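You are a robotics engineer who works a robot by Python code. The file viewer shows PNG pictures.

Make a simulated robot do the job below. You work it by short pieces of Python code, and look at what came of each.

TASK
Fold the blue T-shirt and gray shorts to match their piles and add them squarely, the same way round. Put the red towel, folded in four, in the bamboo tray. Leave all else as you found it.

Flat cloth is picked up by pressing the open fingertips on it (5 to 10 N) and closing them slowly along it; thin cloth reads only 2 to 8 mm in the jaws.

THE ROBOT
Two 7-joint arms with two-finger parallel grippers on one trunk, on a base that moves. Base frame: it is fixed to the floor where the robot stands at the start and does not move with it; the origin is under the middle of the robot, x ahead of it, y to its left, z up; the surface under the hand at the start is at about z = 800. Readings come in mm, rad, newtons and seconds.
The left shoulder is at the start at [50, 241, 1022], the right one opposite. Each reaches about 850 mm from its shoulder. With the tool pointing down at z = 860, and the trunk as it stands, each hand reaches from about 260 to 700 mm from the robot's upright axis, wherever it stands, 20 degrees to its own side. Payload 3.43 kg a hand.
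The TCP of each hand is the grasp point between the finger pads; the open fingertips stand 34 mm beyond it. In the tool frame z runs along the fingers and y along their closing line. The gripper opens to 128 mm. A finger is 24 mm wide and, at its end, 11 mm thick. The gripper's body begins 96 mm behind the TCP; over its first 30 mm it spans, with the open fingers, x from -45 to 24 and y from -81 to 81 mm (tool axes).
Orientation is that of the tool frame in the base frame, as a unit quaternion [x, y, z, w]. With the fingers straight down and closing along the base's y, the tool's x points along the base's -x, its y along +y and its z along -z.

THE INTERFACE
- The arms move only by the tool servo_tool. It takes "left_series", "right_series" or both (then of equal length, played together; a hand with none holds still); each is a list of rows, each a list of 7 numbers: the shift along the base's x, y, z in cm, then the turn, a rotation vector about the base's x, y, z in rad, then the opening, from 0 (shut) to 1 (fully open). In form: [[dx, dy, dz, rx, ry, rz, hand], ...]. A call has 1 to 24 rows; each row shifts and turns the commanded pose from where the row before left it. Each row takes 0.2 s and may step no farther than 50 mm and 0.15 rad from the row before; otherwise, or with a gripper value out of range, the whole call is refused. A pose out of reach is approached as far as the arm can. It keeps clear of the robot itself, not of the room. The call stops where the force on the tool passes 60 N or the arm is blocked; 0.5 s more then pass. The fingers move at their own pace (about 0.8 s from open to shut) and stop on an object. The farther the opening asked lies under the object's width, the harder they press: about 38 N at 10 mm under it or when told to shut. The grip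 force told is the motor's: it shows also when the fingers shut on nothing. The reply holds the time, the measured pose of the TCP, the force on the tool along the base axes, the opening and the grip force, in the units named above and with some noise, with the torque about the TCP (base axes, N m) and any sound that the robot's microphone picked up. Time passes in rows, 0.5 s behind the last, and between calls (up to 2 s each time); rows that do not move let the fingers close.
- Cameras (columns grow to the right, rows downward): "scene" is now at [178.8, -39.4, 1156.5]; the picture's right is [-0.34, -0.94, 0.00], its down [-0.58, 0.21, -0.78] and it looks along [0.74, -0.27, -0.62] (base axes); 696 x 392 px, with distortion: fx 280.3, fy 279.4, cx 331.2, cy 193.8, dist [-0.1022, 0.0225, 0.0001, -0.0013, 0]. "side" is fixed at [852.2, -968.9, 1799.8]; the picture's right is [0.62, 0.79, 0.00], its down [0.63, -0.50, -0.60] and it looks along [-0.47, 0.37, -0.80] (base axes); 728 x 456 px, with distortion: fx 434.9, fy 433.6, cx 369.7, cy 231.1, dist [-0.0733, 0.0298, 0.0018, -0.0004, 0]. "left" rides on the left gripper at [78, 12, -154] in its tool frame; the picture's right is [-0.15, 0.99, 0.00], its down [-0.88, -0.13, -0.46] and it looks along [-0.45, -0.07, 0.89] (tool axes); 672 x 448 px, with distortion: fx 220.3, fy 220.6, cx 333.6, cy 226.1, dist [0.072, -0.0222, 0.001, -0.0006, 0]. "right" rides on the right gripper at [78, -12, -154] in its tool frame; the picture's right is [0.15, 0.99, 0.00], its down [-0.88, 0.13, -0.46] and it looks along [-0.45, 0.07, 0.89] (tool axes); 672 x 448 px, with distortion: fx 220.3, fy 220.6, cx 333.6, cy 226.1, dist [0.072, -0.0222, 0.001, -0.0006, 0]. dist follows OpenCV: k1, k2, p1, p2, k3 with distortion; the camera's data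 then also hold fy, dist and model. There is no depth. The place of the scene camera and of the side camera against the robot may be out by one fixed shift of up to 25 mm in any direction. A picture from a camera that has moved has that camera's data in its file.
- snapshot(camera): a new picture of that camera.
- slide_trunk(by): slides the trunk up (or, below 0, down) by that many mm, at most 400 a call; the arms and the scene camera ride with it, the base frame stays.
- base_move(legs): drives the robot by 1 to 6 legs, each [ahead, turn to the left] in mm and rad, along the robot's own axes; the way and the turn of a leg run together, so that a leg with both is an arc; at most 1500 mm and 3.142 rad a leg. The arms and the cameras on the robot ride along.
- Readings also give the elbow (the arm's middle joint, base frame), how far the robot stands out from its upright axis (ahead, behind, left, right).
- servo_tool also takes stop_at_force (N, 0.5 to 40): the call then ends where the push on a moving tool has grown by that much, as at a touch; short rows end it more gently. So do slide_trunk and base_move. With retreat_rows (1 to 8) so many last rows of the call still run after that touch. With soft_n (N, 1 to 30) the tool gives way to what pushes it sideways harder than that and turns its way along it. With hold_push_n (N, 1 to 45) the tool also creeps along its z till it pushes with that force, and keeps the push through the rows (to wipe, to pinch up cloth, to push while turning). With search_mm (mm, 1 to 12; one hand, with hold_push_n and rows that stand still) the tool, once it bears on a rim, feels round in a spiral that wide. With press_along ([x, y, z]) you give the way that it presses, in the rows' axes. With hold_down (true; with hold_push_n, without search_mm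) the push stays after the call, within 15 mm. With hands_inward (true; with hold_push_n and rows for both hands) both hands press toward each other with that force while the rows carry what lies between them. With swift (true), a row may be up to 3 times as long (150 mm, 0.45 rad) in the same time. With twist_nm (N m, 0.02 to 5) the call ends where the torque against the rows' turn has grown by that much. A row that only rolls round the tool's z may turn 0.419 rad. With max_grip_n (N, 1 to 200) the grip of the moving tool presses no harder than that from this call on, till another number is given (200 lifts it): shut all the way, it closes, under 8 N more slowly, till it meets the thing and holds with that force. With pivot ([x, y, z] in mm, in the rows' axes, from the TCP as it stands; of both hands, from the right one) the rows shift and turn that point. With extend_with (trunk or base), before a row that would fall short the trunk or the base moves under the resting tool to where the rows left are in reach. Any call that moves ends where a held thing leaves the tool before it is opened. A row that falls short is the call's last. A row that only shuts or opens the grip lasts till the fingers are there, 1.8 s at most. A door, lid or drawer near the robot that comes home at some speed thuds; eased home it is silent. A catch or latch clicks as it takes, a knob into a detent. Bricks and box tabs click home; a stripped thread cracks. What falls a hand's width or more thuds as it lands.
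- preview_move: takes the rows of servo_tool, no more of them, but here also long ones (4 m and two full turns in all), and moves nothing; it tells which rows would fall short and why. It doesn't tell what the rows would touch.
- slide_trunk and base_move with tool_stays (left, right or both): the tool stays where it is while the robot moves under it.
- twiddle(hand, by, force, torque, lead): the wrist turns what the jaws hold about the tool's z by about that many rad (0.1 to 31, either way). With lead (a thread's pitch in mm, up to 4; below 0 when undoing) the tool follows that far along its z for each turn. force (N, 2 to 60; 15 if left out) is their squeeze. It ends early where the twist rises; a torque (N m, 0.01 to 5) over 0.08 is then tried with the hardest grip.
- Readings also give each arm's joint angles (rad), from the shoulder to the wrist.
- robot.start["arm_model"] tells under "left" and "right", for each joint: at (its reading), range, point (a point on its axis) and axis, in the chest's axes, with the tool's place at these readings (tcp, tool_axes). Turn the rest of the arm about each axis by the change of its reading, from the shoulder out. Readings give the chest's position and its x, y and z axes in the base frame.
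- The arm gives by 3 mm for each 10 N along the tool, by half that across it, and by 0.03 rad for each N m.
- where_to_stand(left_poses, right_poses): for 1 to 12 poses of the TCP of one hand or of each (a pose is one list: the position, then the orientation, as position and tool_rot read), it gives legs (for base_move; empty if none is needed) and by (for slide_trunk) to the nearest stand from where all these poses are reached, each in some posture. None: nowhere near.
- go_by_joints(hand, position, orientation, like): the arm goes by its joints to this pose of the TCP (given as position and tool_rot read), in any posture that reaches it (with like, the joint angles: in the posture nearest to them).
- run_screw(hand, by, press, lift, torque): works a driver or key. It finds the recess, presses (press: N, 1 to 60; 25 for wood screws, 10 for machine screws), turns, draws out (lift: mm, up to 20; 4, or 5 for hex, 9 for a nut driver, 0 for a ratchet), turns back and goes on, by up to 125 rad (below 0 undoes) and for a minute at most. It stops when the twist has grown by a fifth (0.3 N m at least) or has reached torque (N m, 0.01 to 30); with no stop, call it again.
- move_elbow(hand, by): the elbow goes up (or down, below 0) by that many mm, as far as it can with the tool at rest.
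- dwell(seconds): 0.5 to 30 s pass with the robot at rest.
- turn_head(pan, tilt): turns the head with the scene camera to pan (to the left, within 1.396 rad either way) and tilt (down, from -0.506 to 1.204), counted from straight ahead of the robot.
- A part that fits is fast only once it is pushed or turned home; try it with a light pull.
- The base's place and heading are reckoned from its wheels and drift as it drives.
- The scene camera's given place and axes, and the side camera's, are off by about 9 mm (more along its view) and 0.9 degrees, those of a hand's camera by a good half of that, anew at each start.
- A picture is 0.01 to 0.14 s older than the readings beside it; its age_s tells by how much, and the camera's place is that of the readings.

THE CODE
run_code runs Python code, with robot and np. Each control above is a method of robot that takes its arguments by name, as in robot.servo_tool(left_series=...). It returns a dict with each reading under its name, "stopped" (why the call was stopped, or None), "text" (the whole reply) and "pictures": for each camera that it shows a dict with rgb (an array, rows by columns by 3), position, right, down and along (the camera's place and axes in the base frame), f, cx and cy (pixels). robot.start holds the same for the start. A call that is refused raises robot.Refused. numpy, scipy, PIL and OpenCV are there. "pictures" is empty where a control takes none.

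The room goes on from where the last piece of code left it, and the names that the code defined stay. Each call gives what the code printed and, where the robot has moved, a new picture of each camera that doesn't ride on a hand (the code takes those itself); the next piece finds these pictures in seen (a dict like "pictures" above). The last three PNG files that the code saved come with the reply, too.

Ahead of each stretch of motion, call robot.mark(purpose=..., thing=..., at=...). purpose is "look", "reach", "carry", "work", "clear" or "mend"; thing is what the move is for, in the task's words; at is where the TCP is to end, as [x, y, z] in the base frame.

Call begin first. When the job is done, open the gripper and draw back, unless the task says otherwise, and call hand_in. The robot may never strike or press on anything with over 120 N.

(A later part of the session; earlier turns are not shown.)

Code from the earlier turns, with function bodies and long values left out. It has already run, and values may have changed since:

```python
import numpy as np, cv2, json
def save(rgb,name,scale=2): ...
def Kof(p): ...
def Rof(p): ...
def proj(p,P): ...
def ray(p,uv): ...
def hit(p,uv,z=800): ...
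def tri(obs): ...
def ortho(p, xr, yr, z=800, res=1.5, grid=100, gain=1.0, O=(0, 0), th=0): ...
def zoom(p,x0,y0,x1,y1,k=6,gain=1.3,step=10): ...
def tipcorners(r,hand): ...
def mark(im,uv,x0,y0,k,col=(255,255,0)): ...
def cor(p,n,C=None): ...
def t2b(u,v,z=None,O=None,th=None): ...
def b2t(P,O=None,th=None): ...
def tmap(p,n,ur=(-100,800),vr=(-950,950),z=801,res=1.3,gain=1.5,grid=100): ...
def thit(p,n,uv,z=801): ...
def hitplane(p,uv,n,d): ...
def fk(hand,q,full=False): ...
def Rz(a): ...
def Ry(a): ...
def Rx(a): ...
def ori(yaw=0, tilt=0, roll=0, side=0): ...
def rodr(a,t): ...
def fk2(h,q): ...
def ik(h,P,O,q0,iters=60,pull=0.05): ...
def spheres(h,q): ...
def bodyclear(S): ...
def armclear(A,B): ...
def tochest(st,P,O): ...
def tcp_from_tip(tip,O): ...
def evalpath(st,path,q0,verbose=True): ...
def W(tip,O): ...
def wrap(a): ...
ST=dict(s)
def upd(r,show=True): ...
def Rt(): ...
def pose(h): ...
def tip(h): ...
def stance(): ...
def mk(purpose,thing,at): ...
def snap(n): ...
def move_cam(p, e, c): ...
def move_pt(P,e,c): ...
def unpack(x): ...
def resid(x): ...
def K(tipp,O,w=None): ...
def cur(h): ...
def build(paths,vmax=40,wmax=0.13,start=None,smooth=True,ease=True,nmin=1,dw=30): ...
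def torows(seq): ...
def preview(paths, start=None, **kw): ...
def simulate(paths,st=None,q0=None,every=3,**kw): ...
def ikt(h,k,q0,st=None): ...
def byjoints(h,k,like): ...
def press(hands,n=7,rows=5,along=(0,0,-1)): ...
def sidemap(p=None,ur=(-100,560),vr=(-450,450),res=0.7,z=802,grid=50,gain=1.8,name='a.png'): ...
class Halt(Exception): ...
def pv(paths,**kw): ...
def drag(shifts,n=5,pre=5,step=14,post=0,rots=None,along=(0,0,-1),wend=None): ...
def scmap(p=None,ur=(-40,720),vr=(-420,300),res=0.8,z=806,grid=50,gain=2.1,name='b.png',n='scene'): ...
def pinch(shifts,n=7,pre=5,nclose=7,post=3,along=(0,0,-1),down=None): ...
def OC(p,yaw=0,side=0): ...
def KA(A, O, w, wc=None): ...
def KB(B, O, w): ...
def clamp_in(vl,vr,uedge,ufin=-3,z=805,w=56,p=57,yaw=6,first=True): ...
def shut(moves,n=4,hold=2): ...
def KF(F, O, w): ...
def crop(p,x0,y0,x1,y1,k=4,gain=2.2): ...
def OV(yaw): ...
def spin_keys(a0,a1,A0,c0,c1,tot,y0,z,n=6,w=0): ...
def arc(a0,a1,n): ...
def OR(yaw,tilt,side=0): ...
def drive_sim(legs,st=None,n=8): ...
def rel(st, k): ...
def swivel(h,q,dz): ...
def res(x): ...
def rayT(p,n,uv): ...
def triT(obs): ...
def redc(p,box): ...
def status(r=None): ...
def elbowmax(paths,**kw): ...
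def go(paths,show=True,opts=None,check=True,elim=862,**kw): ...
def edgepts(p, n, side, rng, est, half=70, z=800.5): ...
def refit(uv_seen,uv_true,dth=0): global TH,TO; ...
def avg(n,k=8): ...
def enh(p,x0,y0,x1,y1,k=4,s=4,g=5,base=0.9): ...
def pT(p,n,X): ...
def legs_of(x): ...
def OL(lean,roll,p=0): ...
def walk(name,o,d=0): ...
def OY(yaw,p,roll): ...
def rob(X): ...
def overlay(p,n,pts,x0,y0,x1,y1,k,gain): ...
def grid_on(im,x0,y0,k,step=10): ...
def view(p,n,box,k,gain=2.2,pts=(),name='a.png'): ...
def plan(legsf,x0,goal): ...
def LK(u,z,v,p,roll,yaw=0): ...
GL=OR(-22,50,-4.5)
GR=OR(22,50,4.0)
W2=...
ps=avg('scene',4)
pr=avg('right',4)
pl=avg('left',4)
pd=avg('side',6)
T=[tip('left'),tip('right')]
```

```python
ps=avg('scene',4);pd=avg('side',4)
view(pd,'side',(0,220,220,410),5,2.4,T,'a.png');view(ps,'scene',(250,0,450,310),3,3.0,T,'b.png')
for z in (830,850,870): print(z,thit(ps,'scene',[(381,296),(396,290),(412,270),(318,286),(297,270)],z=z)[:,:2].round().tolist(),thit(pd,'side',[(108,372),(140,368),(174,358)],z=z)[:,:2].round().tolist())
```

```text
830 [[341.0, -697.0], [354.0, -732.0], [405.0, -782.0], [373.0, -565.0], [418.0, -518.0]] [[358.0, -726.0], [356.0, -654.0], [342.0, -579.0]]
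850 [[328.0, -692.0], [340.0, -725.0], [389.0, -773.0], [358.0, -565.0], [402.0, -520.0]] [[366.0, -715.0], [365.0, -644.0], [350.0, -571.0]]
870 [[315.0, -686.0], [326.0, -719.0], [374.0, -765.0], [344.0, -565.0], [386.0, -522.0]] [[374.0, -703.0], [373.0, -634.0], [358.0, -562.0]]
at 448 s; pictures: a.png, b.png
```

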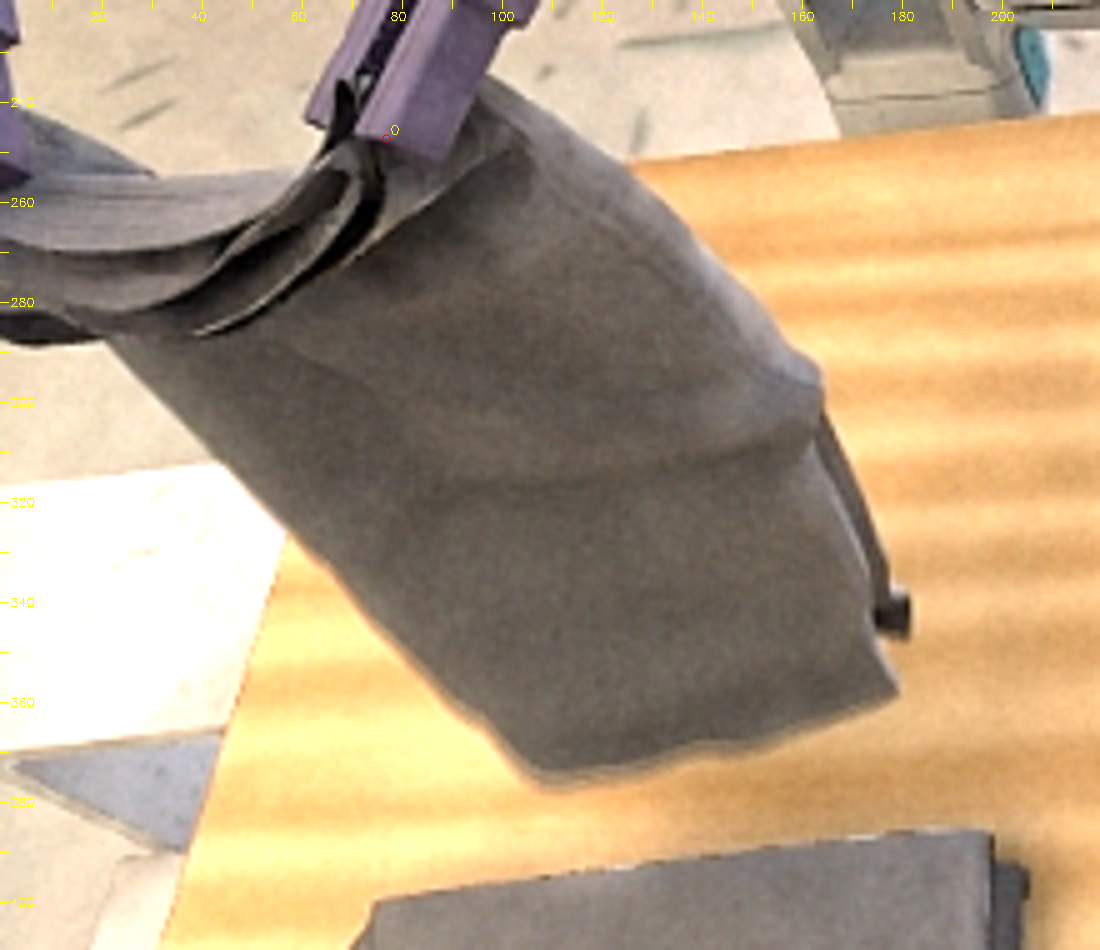

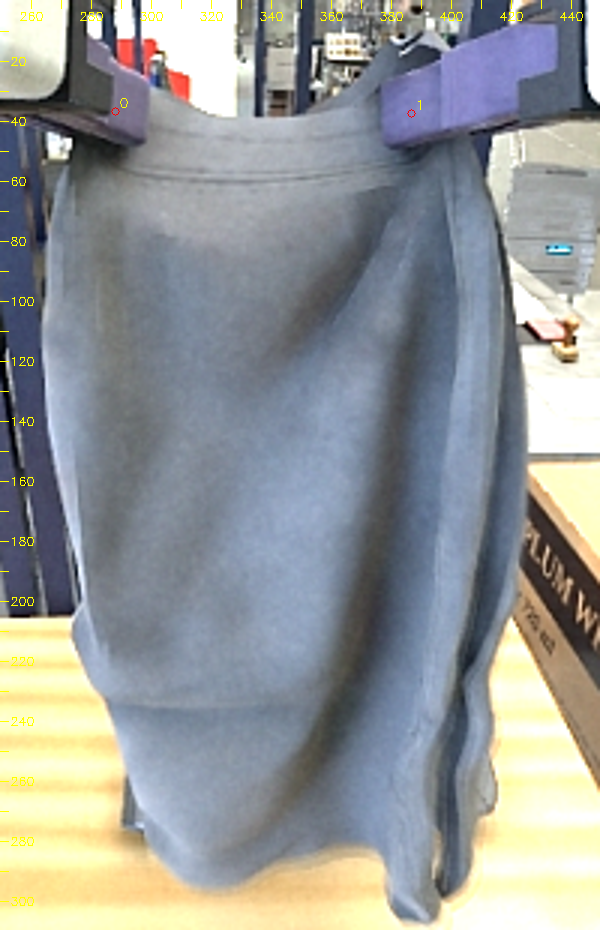

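```python
H1={'left':[K((430,-540,1336),OR(-36,79,0),0),K((560,-548,1340),OR(-48,82,0),0)],'right':[K((430,-662,1320),OR(36,79,0),0),K((560,-676,1318),OR(48,82,0),0)]}
simulate(H1,every=4,vmax=20)
go(H1,vmax=17,wmax=0.08)
robot.dwell(seconds=1.5)
ps=avg('scene',3);pr=avg('right',3);pl=avg('left',3)
T=[tip('left'),tip('right')]
view(ps,'scene',(250,0,450,310),3,3.0,T,'b.png')
save(np.hstack([np.clip(pl['rgb']*1.6,0,255),np.clip(pr['rgb']*1.8,0,255)]),'c.png',1.2)
```

```text
0 l e=0/0.00 q=[ 2.2  0.7 -1.7  2.2  0.9 -1.1 -1.6] el=[  90. -142. 1381.] body=92 | r e=0/0.00 q=[ 1.8  0.9 -1.2  2.2 -2.2  1.1  1. ] el=[   47. -1022.  1276.] body=143 arms=65
4 l e=0/0.00 q=[ 2.1  0.8 -1.6  1.9  0.9 -0.7 -2. ] el=[  93. -115. 1341.] body=180 | r e=0/0.00 q=[ 1.7  0.9 -1.2  1.9 -2.   0.7  0.6] el=[   38. -1032.  1256.] body=197 arms=120
8 l e=0/0.00 q=[ 2.   0.7 -1.7  1.6  1.3 -0.4 -2.5] el=[ 111. -135. 1337.] body=172 | r e=0/0.00 q=[ 1.6  0.8 -1.2  1.5 -1.4  0.6 -0.1] el=[   71. -1004.  1244.] body=185 arms=132
12 l e=0/0.36 q=[ 1.6  0.5 -1.   1.2  1.6 -0.6 -3. ] el=[ 165. -192. 1239.] body=156 | r e=0/0.00 q=[ 1.6  0.5 -1.   1.  -1.1  0.8 -0.7] el=[ 116. -946. 1232.] body=160 arms=139
rows 14
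l tip [ 555.  -552.1 1340.8] z [ 0.66 -0.74 -0.14] F [ -1.1 -11.9  -4.3] w 4.5 g 37.4 q [ 2.27  0.4  -2.36  1.2   0.7   0.3  -1.55] el [ 114. -210. 1402.]
r tip [ 556.3 -671.8 1320.2] z [ 0.66  0.74 -0.13] F [-2.2  3.9 -0.5] w 7.0 g 29.4 q [ 1.53  0.53 -0.97  1.03 -1.18  0.76 -0.67] el [ 116. -946. 1226.]
stance [-187.5 -544.4   -3.3 1226. ] t 454.6 stopped None []
at 457 s; pictures: scene, side, b.png, c.png
```

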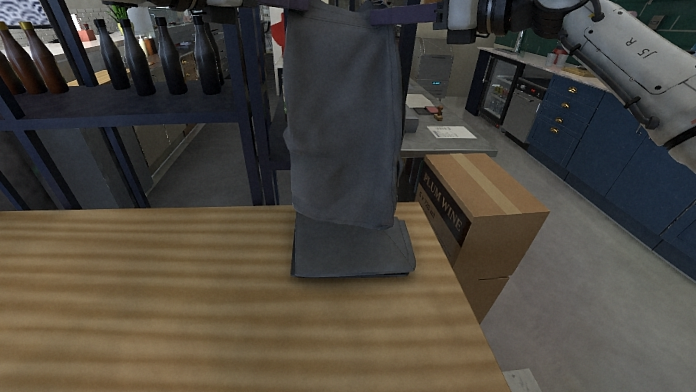

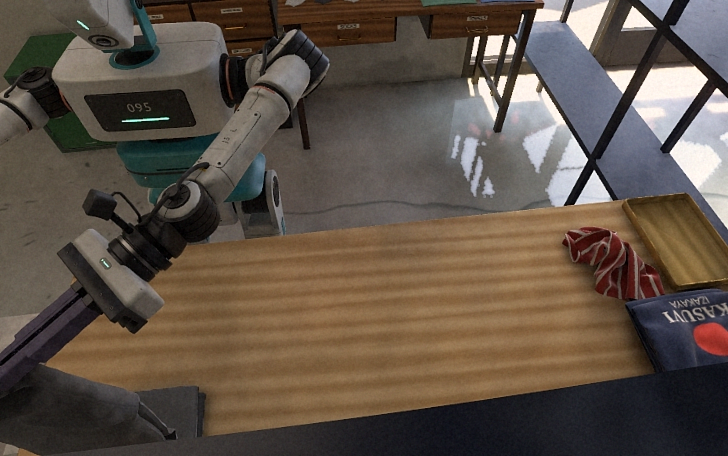

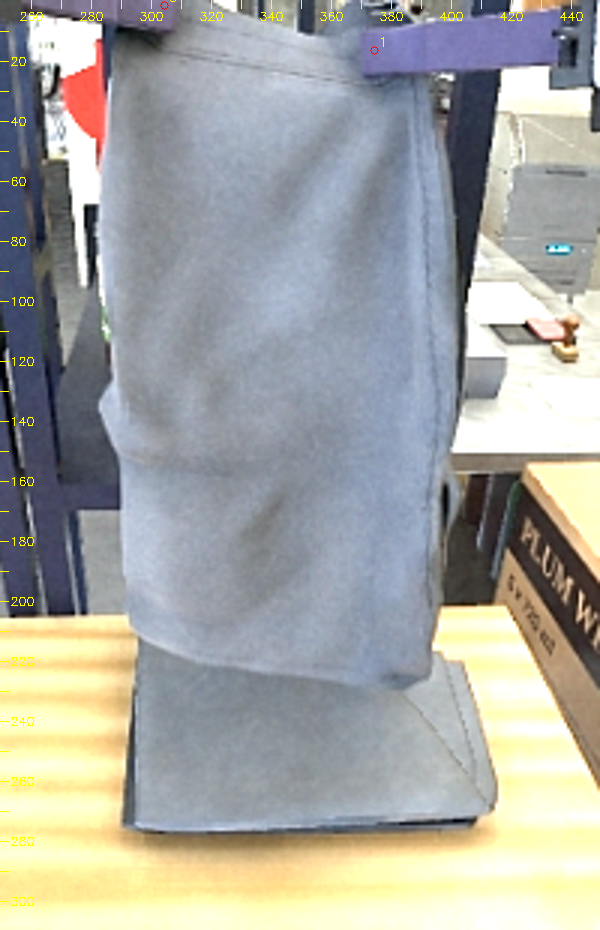

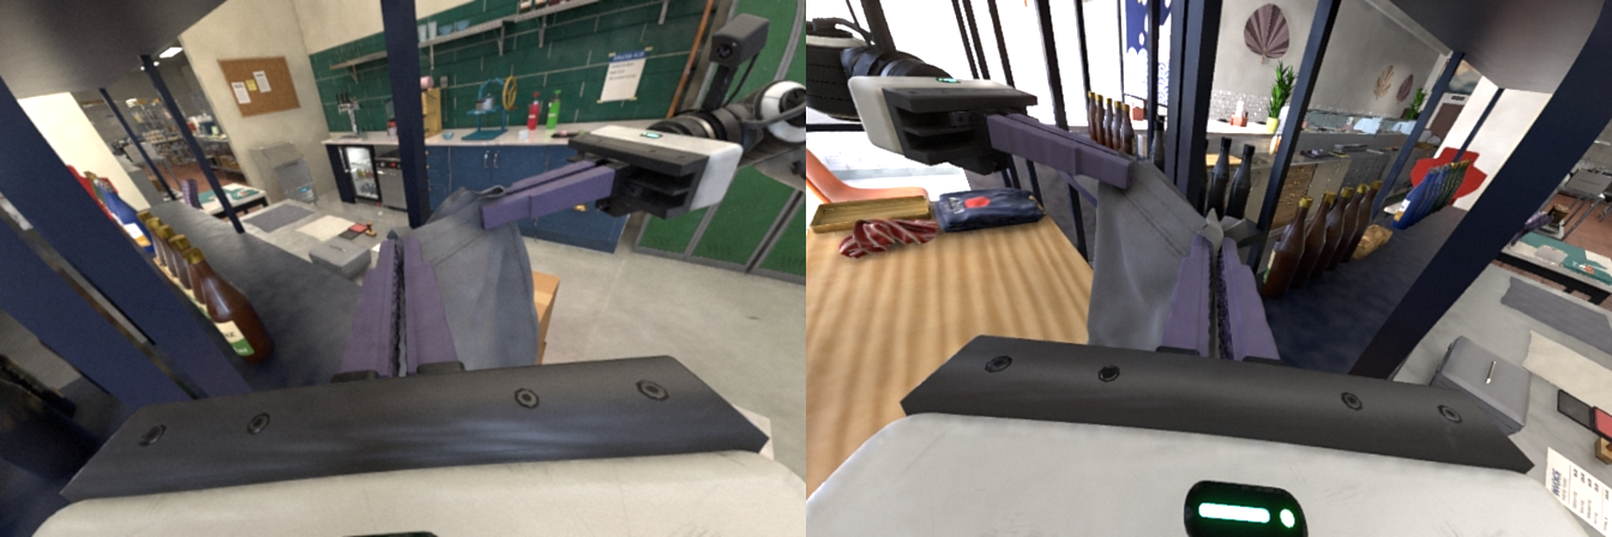

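```python
ps=avg('scene',6);pd=avg('side',6)
view(pd,'side',(0,340,220,456),5,2.6,T,'a.png');view(ps,'scene',(270,110,430,285),6,3.0,T,'b.png')
print('inner hem',triT([(ps,'scene',(293,212)),(pd,'side',(177,434))]),'crotch',triT([(ps,'scene',(284,135)),(pd,'side',(138,396))]))
for u in (530,550,570):
    out=[]
    for cp in [(293,212),(320,222),(350,226),(380,229),(393,225),(284,135),(402,166)]:
        c,d=rayT(ps,'scene',cp);X=c+d*(u-c[0])/d[0];out.append(X[1:].round().tolist())
    print(u,out)
print('pile by scene',thit(ps,'scene',[(295,273),(414,268),(296,214),(405,220)],z=827).round().tolist())
for sd_,rng,est in(('far',(-450,100),700),('right',(40,500),-900)):
    E=edgepts(ps,'scene',sd_,rng,est,50);print(sd_,E.round().tolist())
```

```text
inner hem (array([ 528.2, -513.9,  913.3]), [5.3, 5.3]) crotch (array([ 516.9, -506. , 1115. ]), [0.9, 0.9])
530 [[-509.0, 909.0], [-573.0, 875.0], [-650.0, 859.0], [-729.0, 845.0], [-761.0, 858.0], [-504.0, 1109.0], [-756.0, 1033.0]]
550 [[-506.0, 893.0], [-574.0, 857.0], [-653.0, 840.0], [-735.0, 826.0], [-769.0, 839.0], [-501.0, 1100.0], [-763.0, 1021.0]]
570 [[-504.0, 876.0], [-574.0, 839.0], [-656.0, 822.0], [-741.0, 807.0], [-776.0, 821.0], [-499.0, 1091.0], [-771.0, 1010.0]]
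pile by scene [[412.0, -514.0, 827.0], [413.0, -789.0, 827.0], [621.0, -507.0, 827.0], [583.0, -813.0, 827.0]]
far [[697.0, -450.0], [696.0, -400.0], [697.0, -350.0], [698.0, -300.0], [696.0, -250.0], [697.0, -200.0], [697.0, -150.0], [697.0, -100.0], [696.0, -50.0], [696.0, 0.0], [697.0, 50.0], [695.0, 100.0]]
right [[165.0, -899.0], [207.0, -898.0], [249.0, -898.0], [291.0, -909.0], [458.0, -898.0], [500.0, -896.0]]
at 460 s; pictures: a.png, b.png
```

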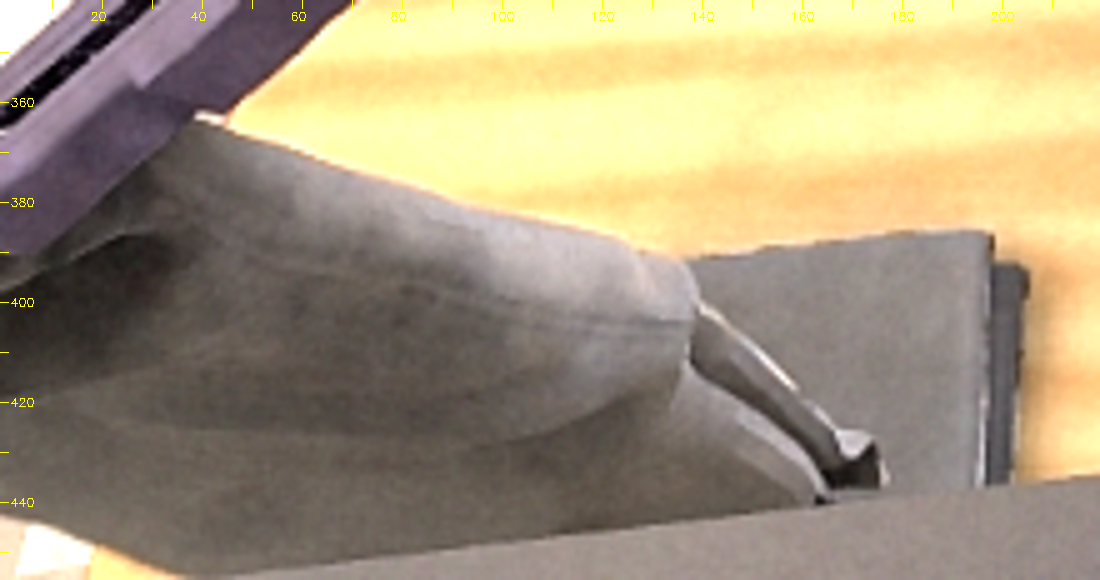

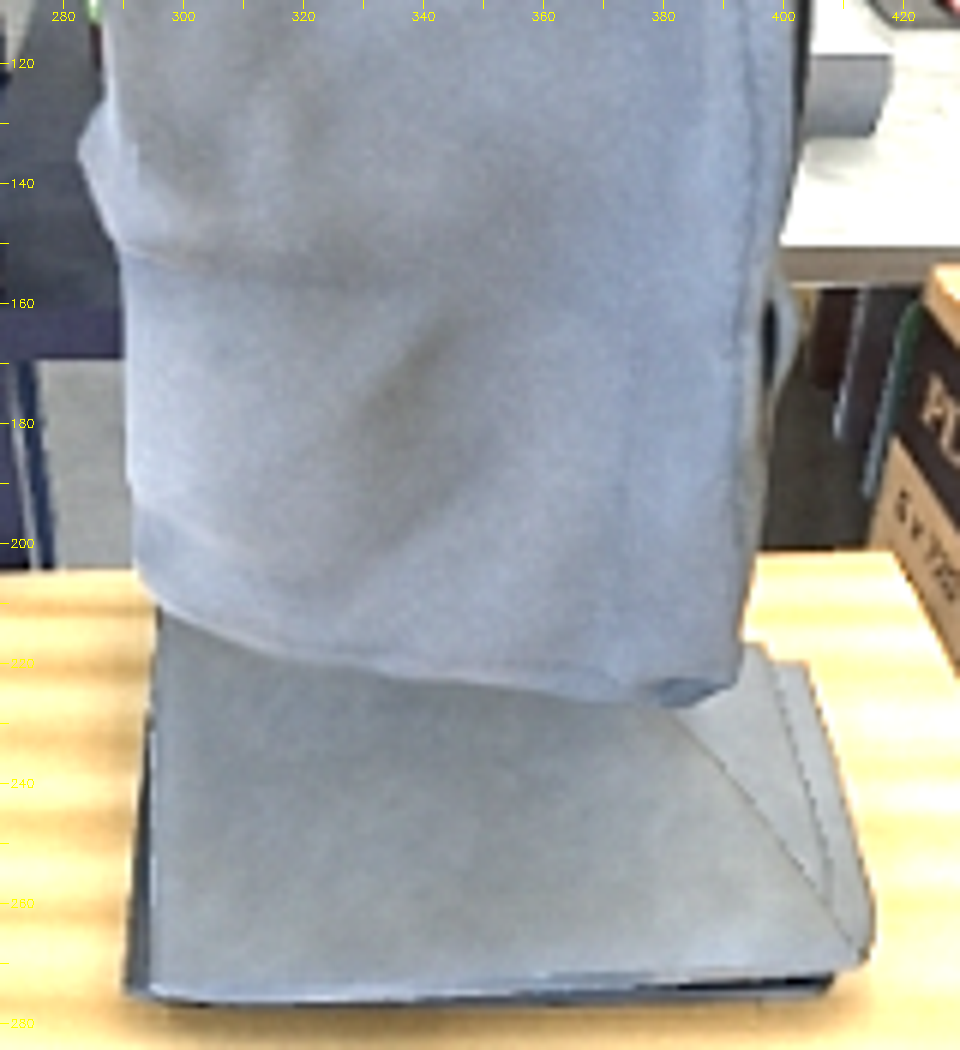

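```python
def two(rows): return {'left':[K(r[0],OR(r[2],r[4],0),0) for r in rows],'right':[K(r[1],OR(r[3],r[4],0),0) for r in rows]}
S1_=two([((600,-572,1342),(597,-689,1322),-45,43,85),((640,-588,1336),(634,-704,1317),-42,38,88)])
S2_=two([((638,-578,1300),(632,-695,1292),-42,38,88),((626,-564,1262),(620,-681,1272),-43,40,86),((580,-558,1240),(578,-675,1250),-45,44,82)])
pv({h:S1_[h]+S2_[h] for h in S1_},vmax=14)
go(S1_,vmax=13)
robot.dwell(seconds=1.5)
ps=avg('scene',4);T=[tip('left'),tip('right')]
view(ps,'scene',(270,110,430,285),6,3.0,T,'b.png')
for u in (600,620,640):
    out=[]
    for cp in [(305,195),(350,205),(390,208)]:
        c,d=rayT(ps,'scene',cp);X=c+d*(u-c[0])/d[0];out.append(X[1:].round().tolist())
    print(u,out)
```

```text
17 every row is in reach
rows 9
l tip [ 640.6 -585.5 1336.2] z [ 0.74 -0.67 -0.03] F [-1.4 -7.  -1.8] w 4.5 g 37.9 q [ 1.99  0.17 -2.23  0.72  0.69  0.28 -1.56] el [ 163. -286. 1341.]
r tip [ 634.2 -706.7 1316.4] z [ 0.79  0.61 -0.04] F [-1.4  0.2 -0.5] w 7.0 g 29.3 q [ 1.54  0.36 -0.91  0.69 -1.18  0.64 -0.86] el [ 138. -899. 1229.]
stance [-187.5 -544.4   -3.3 1226. ] t 462.5 stopped None []
600 [[-536.0, 908.0], [-656.0, 872.0], [-769.0, 858.0]]
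620 [[-535.0, 894.0], [-659.0, 856.0], [-776.0, 842.0]]
640 [[-534.0, 879.0], [-662.0, 840.0], [-782.0, 825.0]]
at 464 s; pictures: scene, side, b.png
```

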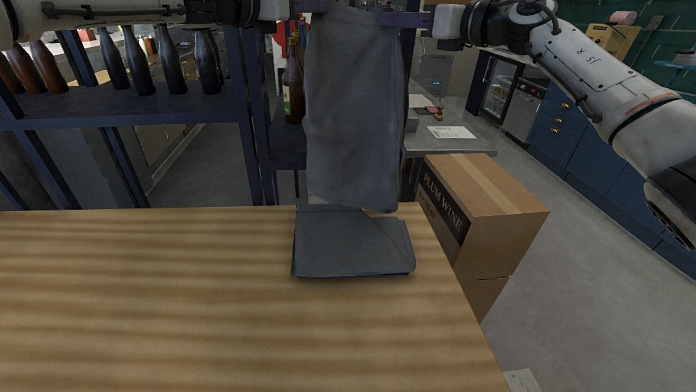

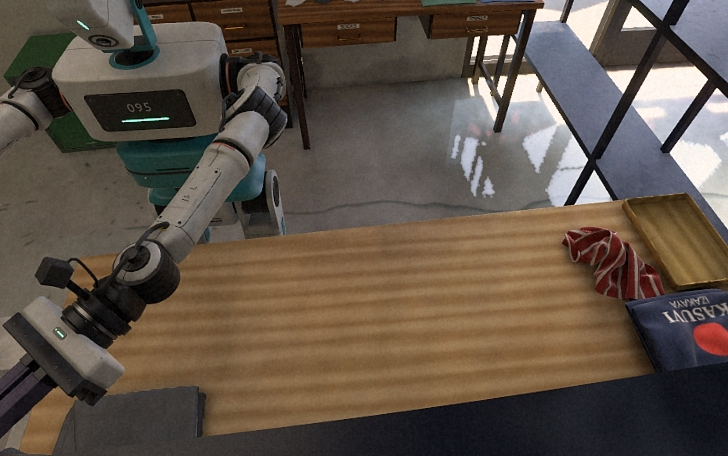

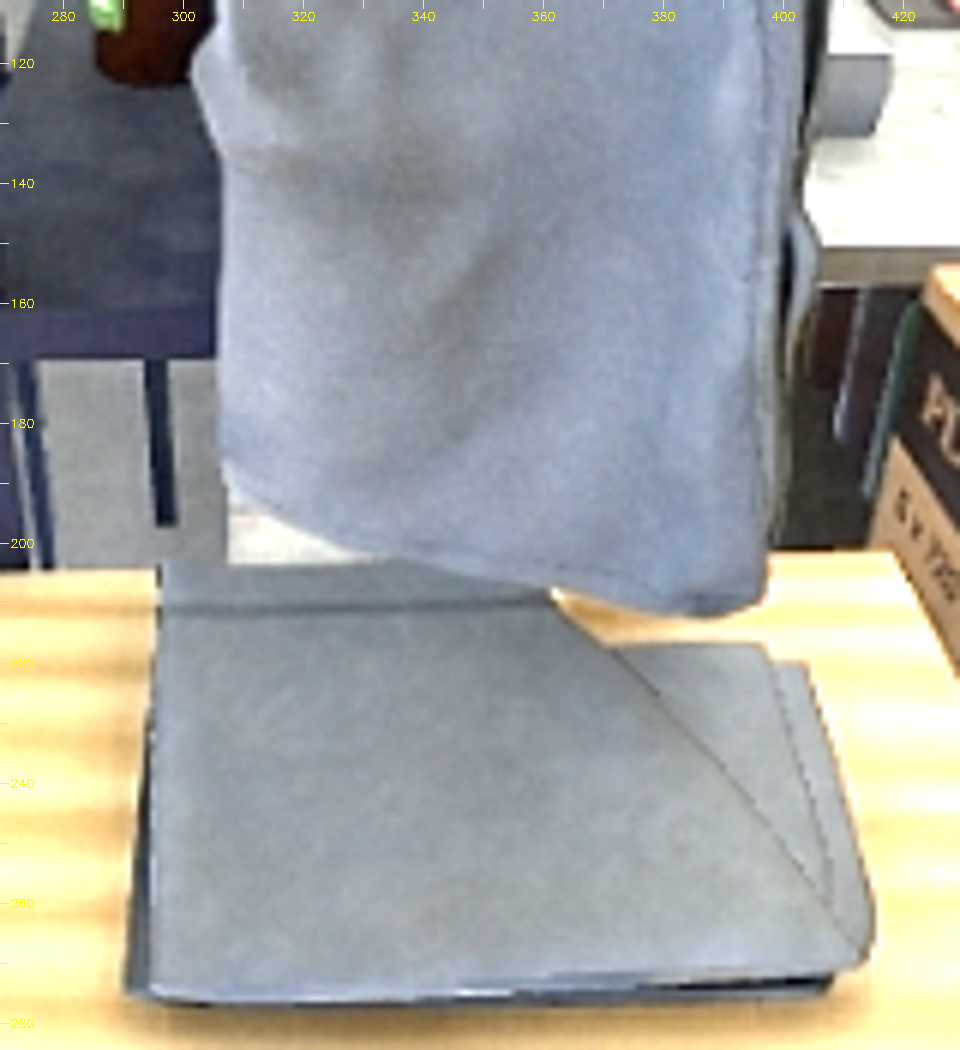

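```python
S2_=two([((638,-582,1300),(632,-698,1292),-42,38,88),((626,-568,1262),(620,-684,1272),-43,40,86),((580,-560,1238),(578,-676,1247),-45,44,82),((510,-557,1190),(510,-673,1195),-45,44,80),((445,-556,1138),(445,-672,1140),-44,44,78)])
go(S2_,vmax=16)
ps=avg('scene',6);pd=avg('side',6);T=[tip('left'),tip('right')]
view(ps,'scene',(250,60,450,290),4,3.0,T,'b.png');view(pd,'side',(0,300,220,456),5,2.6,T,'a.png')
pr=avg('right',3);pl=avg('left',3);save(np.hstack([np.clip(pl['rgb']*1.6,0,255),np.clip(pr['rgb']*1.8,0,255)]),'c.png',1.2)
```

```text
rows 20
l tip [ 445.3 -555.3 1139.3] z [ 0.71 -0.67 -0.21] F [-0.1 -5.5 -1.1] w 4.5 g 38.0 q [ 1.53  0.82 -1.62  1.91  0.31 -0.42 -1.88] el [ 115. -107. 1217.]
r tip [ 444.4 -673.3 1139.1] z [ 0.71  0.68 -0.21] F [-0.9  0.2  0.6] w 7.0 g 29.3 q [ 1.27  0.97 -1.28  1.79 -1.63  0.29 -0.1 ] el [   19. -1042.  1176.]
stance [-187.5 -544.4   -3.3 1227.4] t 470.9 stopped None []
at 471 s; pictures: scene, side, b.png, a.png, c.png
```

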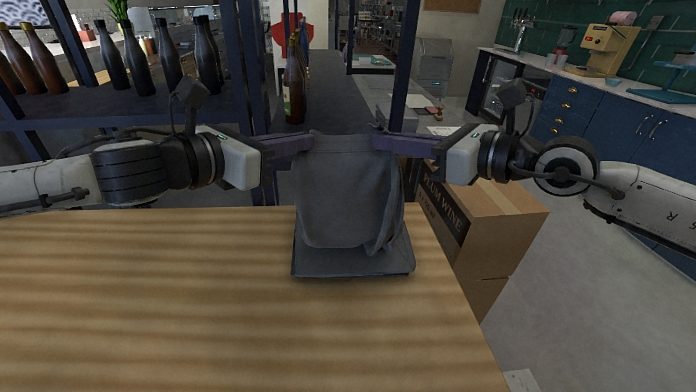

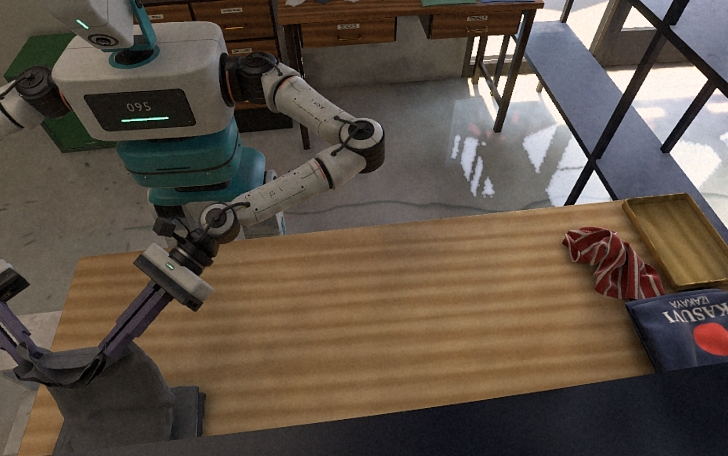

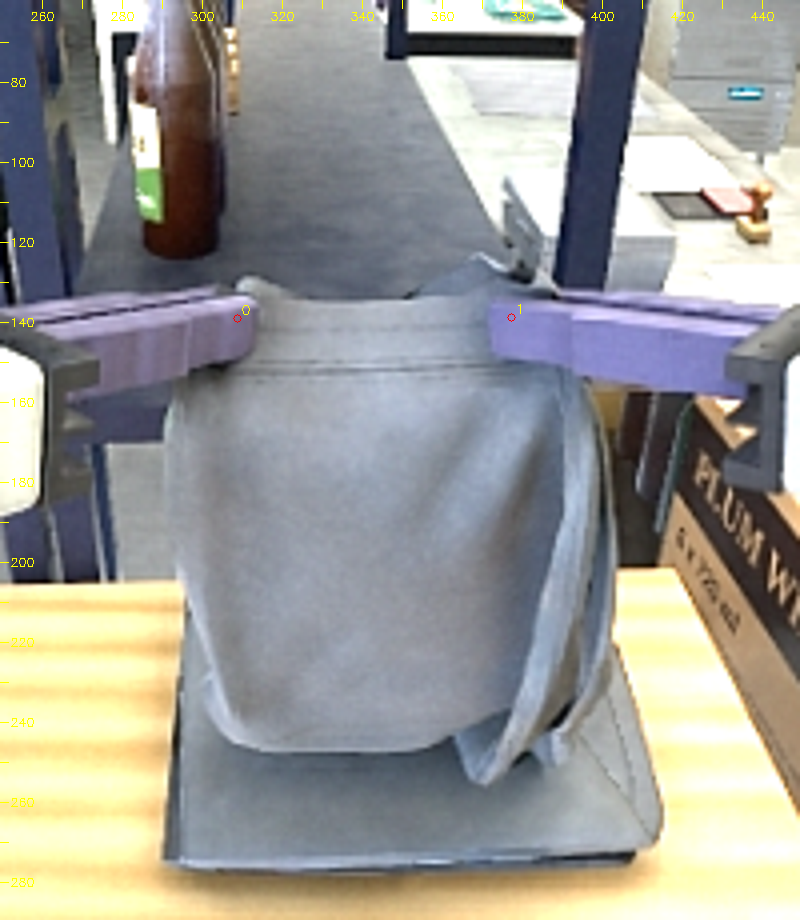

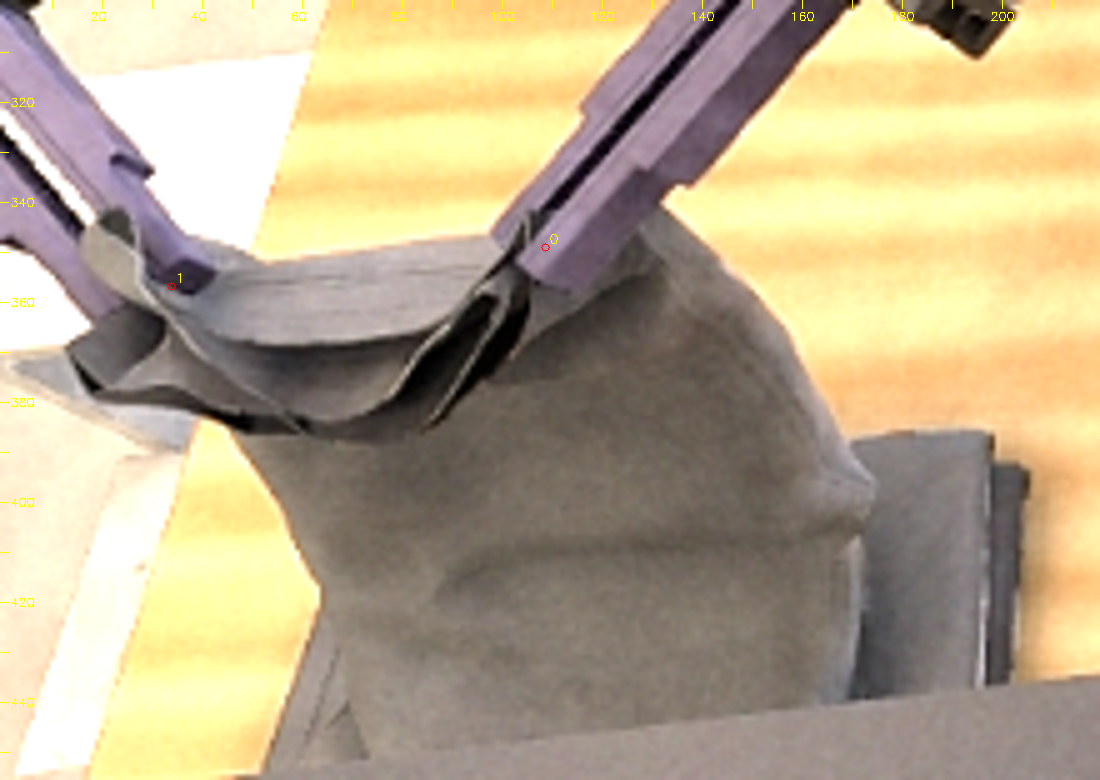

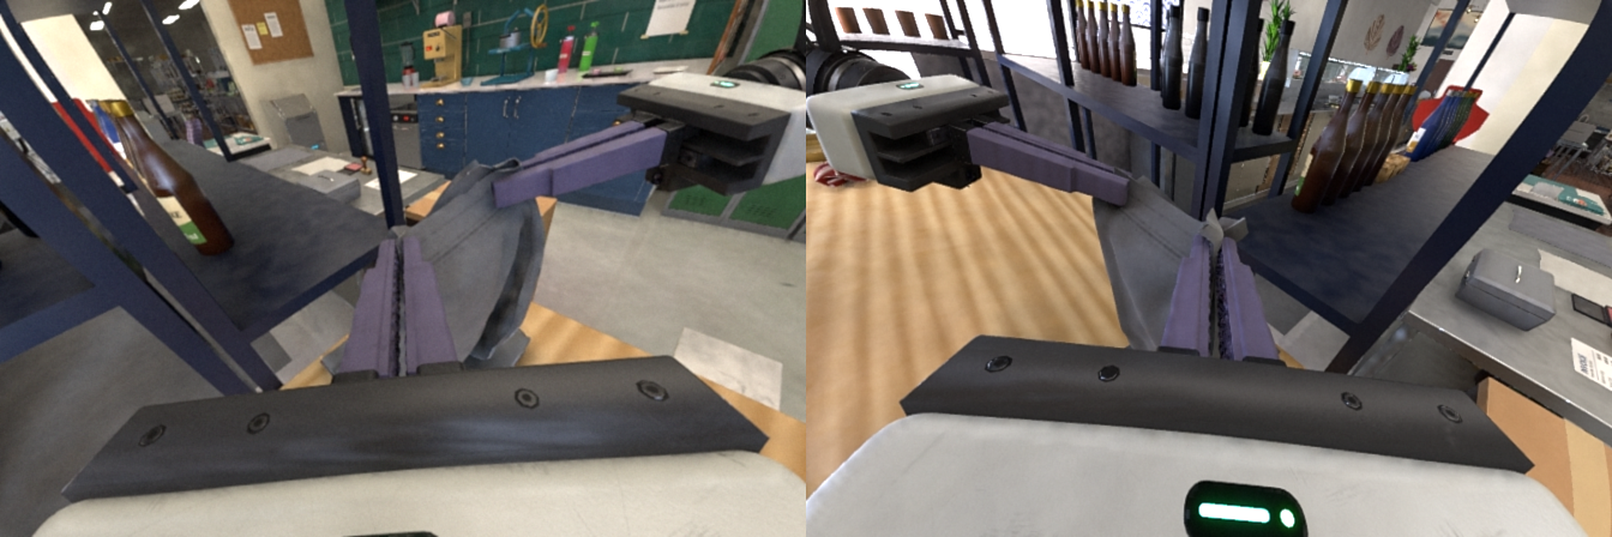

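```python
U1=two([((515,-564,1212),(508,-680,1198),-45,48,80),((595,-578,1298),(578,-694,1277),-43,44,85),((648,-592,1340),(626,-705,1317),-37,40,88)])
pv(U1,vmax=16)
mk('mend','gray shorts: side edge turned under',(620,-572,1341))
go(U1,vmax=16)
robot.dwell(seconds=2.0)
ps=avg('scene',4);T=[tip('left'),tip('right')]
view(ps,'scene',(270,0,440,285),4,3.0,T,'b.png')
```

```text
19 every row is in reach
rows 19
l tip [ 648.5 -590.6 1340.8] z [ 0.79 -0.61 -0.03] F [-0.  -3.9 -2. ] w 4.5 g 38.0 q [ 2.01  0.13 -2.26  0.73  0.79  0.16 -1.62] el [ 162. -299. 1348.]
r tip [ 625.4 -704.4 1318.4] z [ 0.76  0.65 -0.04] F [-2.5 -4.  -0.5] w 7.0 g 29.1 q [ 1.54  0.38 -0.92  0.7  -1.12  0.67 -0.9 ] el [ 136. -905. 1230.]
stance [-187.5 -544.4   -3.3 1227.4] t 476.4 stopped None []
at 479 s; pictures: scene, side, b.png
```

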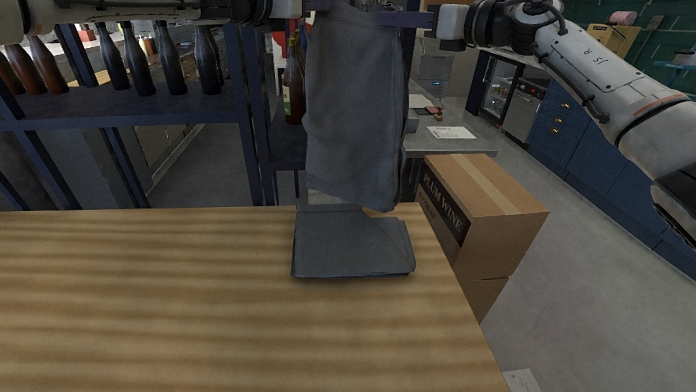

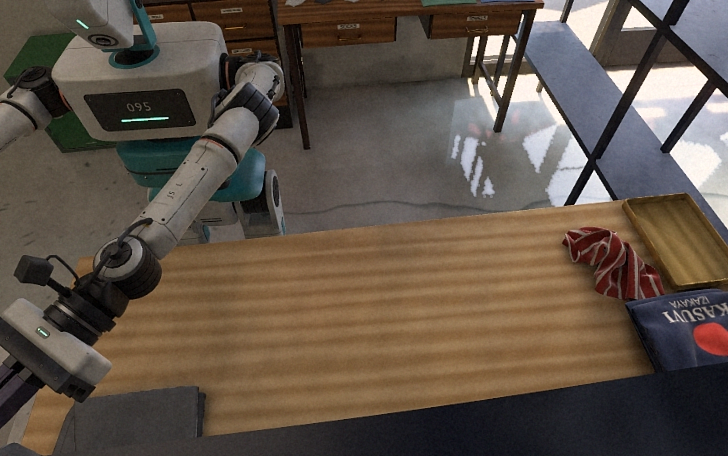

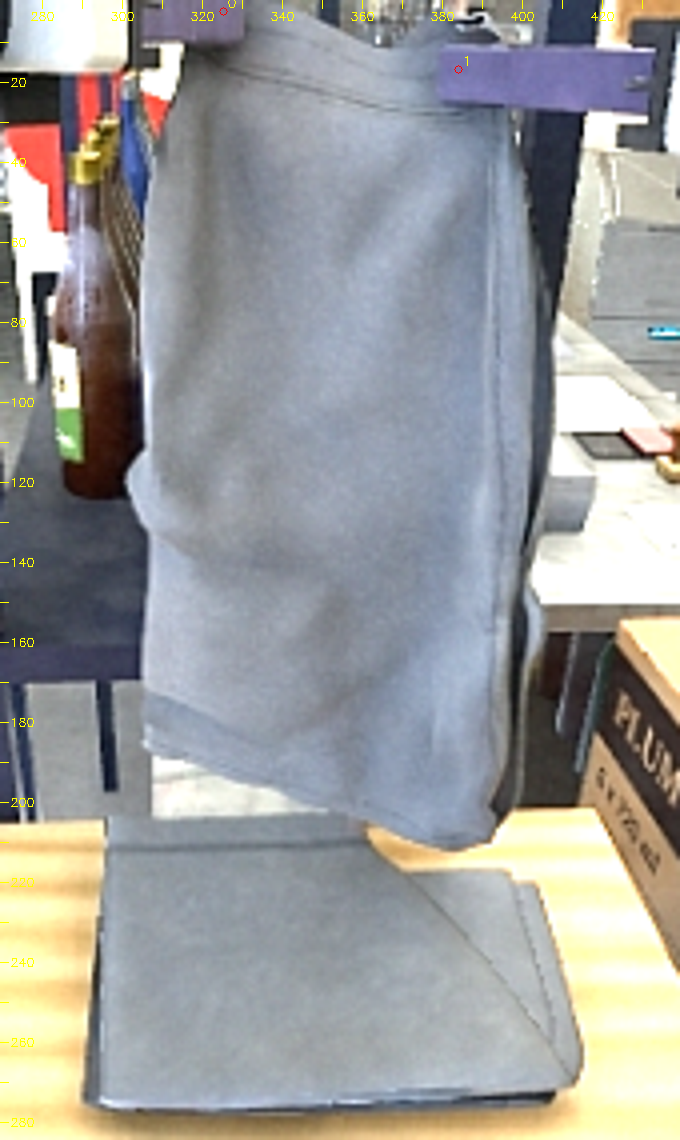

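```python
V1=two([((648,-604,1302),(625,-717,1279),-37,40,88),((632,-597,1275),(609,-710,1252),-39,43,87),((610,-590,1247),(587,-703,1225),-42,47,86),((560,-584,1208),(538,-697,1187),-46,54,84),((505,-577,1163),(486,-691,1142),-48,60,82)])
pv(V1,vmax=14)
mk('carry','gray shorts onto their pile',(480,-552,1168))
go(V1,vmax=14)
ps=avg('scene',6);pd=avg('side',6);T=[tip('left'),tip('right')]
view(ps,'scene',(250,60,450,290),4,3.0,T,'b.png');view(pd,'side',(0,300,220,456),5,2.6,T,'a.png')
pr=avg('right',3);pl=avg('left',3);save(np.hstack([crop(pl,280,150,520,330,3,1.9),crop(pr,170,120,410,300,3,2.0)]),'c.png',1)
```

```text
19 every row is in reach
rows 19
l tip [ 505.1 -577.7 1162. ] z [ 0.67 -0.73 -0.14] F [-1.2 -4.9 -2.4] w 4.5 g 37.6 q [ 1.56  0.68 -1.62  1.59  0.51 -0.17 -2.08] el [ 140. -143. 1216.]
r tip [ 486.6 -691.2 1141.6] z [ 0.5   0.86 -0.14] F [-1.3 -1.3  1.1] w 6.6 g 28.8 q [ 1.09  0.69 -0.83  1.22 -0.92  0.86 -1.1 ] el [  64. -985. 1118.]
stance [-187.5 -544.4   -3.3 1220.8] t 483.5 stopped None []
at 484 s; pictures: scene, side, b.png, a.png, c.png
```

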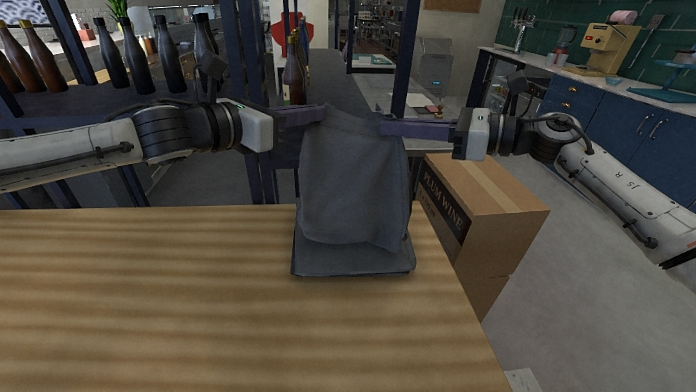

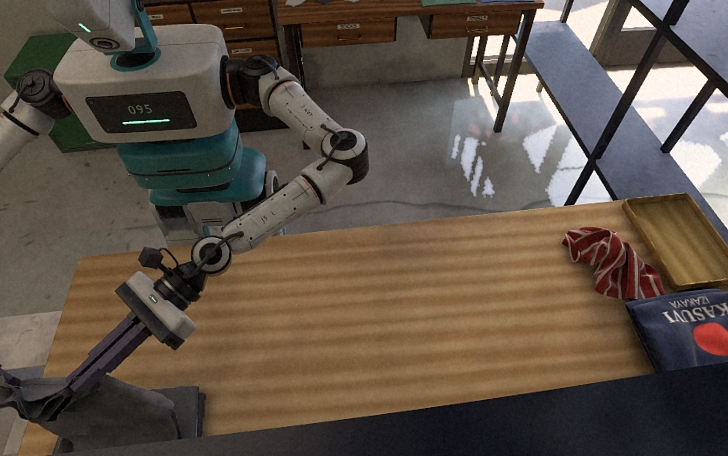

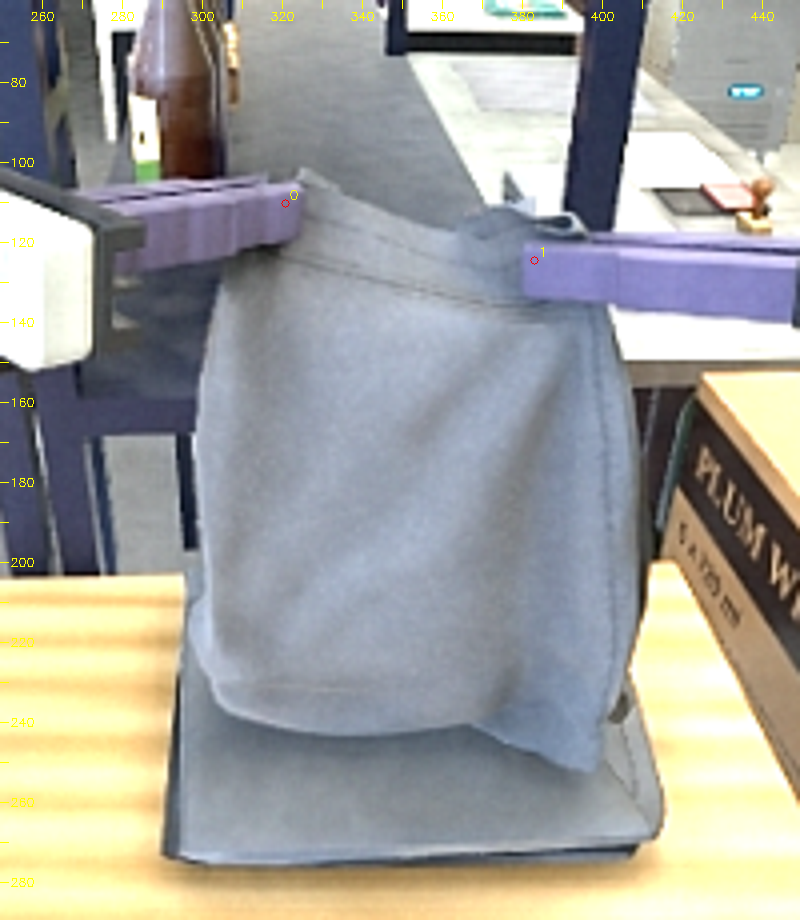

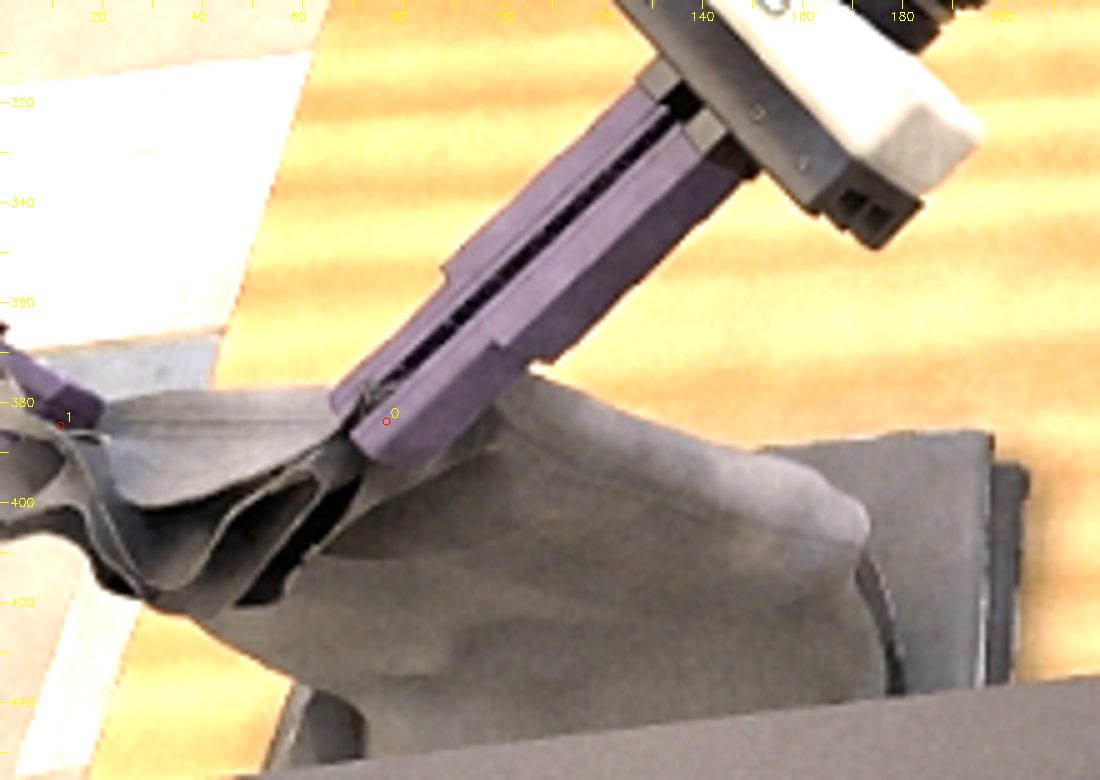

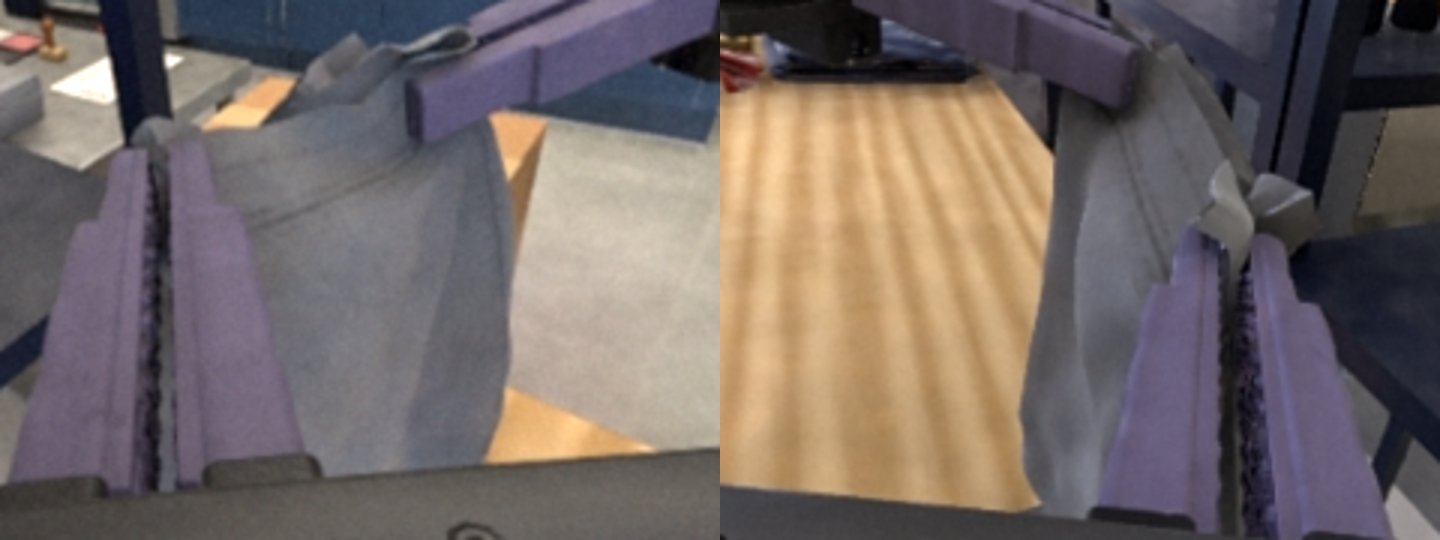

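```python
V2=two([((440,-569,1118),(427,-683,1101),-48,62,80),((388,-562,1082),(381,-677,1071),-46,62,78)])
go(V2,vmax=15)
upd(robot.slide_trunk(by=-200,tool_stays='both'))
ps=avg('scene',6);pd=avg('side',6);T=[tip('left'),tip('right')]
view(ps,'scene',(230,0,470,240),4,3.0,T,'b.png');view(pd,'side',(0,290,220,456),5,2.6,T,'a.png')
```

```text
rows 11
l tip [ 387.9 -561.9 1082.7] z [ 0.68 -0.7  -0.2 ] F [ 0.7 -6.2 -0.9] w 4.5 g 38.3 q [ 1.2   0.87 -1.42  2.07  0.17 -0.48 -1.97] el [  89.  -94. 1146.]
r tip [ 380.9 -676.6 1071.1] z [ 0.46  0.86 -0.2 ] F [-1.4 -0.5 -1. ] w 6.6 g 29.4 q [ 0.8   0.93 -0.82  1.68 -0.94  0.67 -1.08] el [  -15. -1037.  1094.]
stance [-187.5 -544.4   -3.3 1221.2] t 486.8 stopped None []
l tip [ 388.  -561.5 1083.6] z [ 0.68 -0.7  -0.21] F [-1.1 -5.8 -1.5] w 4.5 g 37.8 q [ 1.85  0.86 -1.5   2.03  0.98 -0.59 -2.25] el [  97.  -97. 1082.]
r tip [ 381.  -676.1 1072.1] z [ 0.46  0.87 -0.2 ] F [-1.5 -0.9  0.7] w 6.6 g 28.8 q [ 1.32  0.94 -0.87  1.67 -1.02  0.85 -0.59] el [   26. -1041.   985.]
stance [-187.5 -544.4   -3.3 1020.9] t 490.4 stopped None []
at 491 s; pictures: scene, side, b.png, a.png
```

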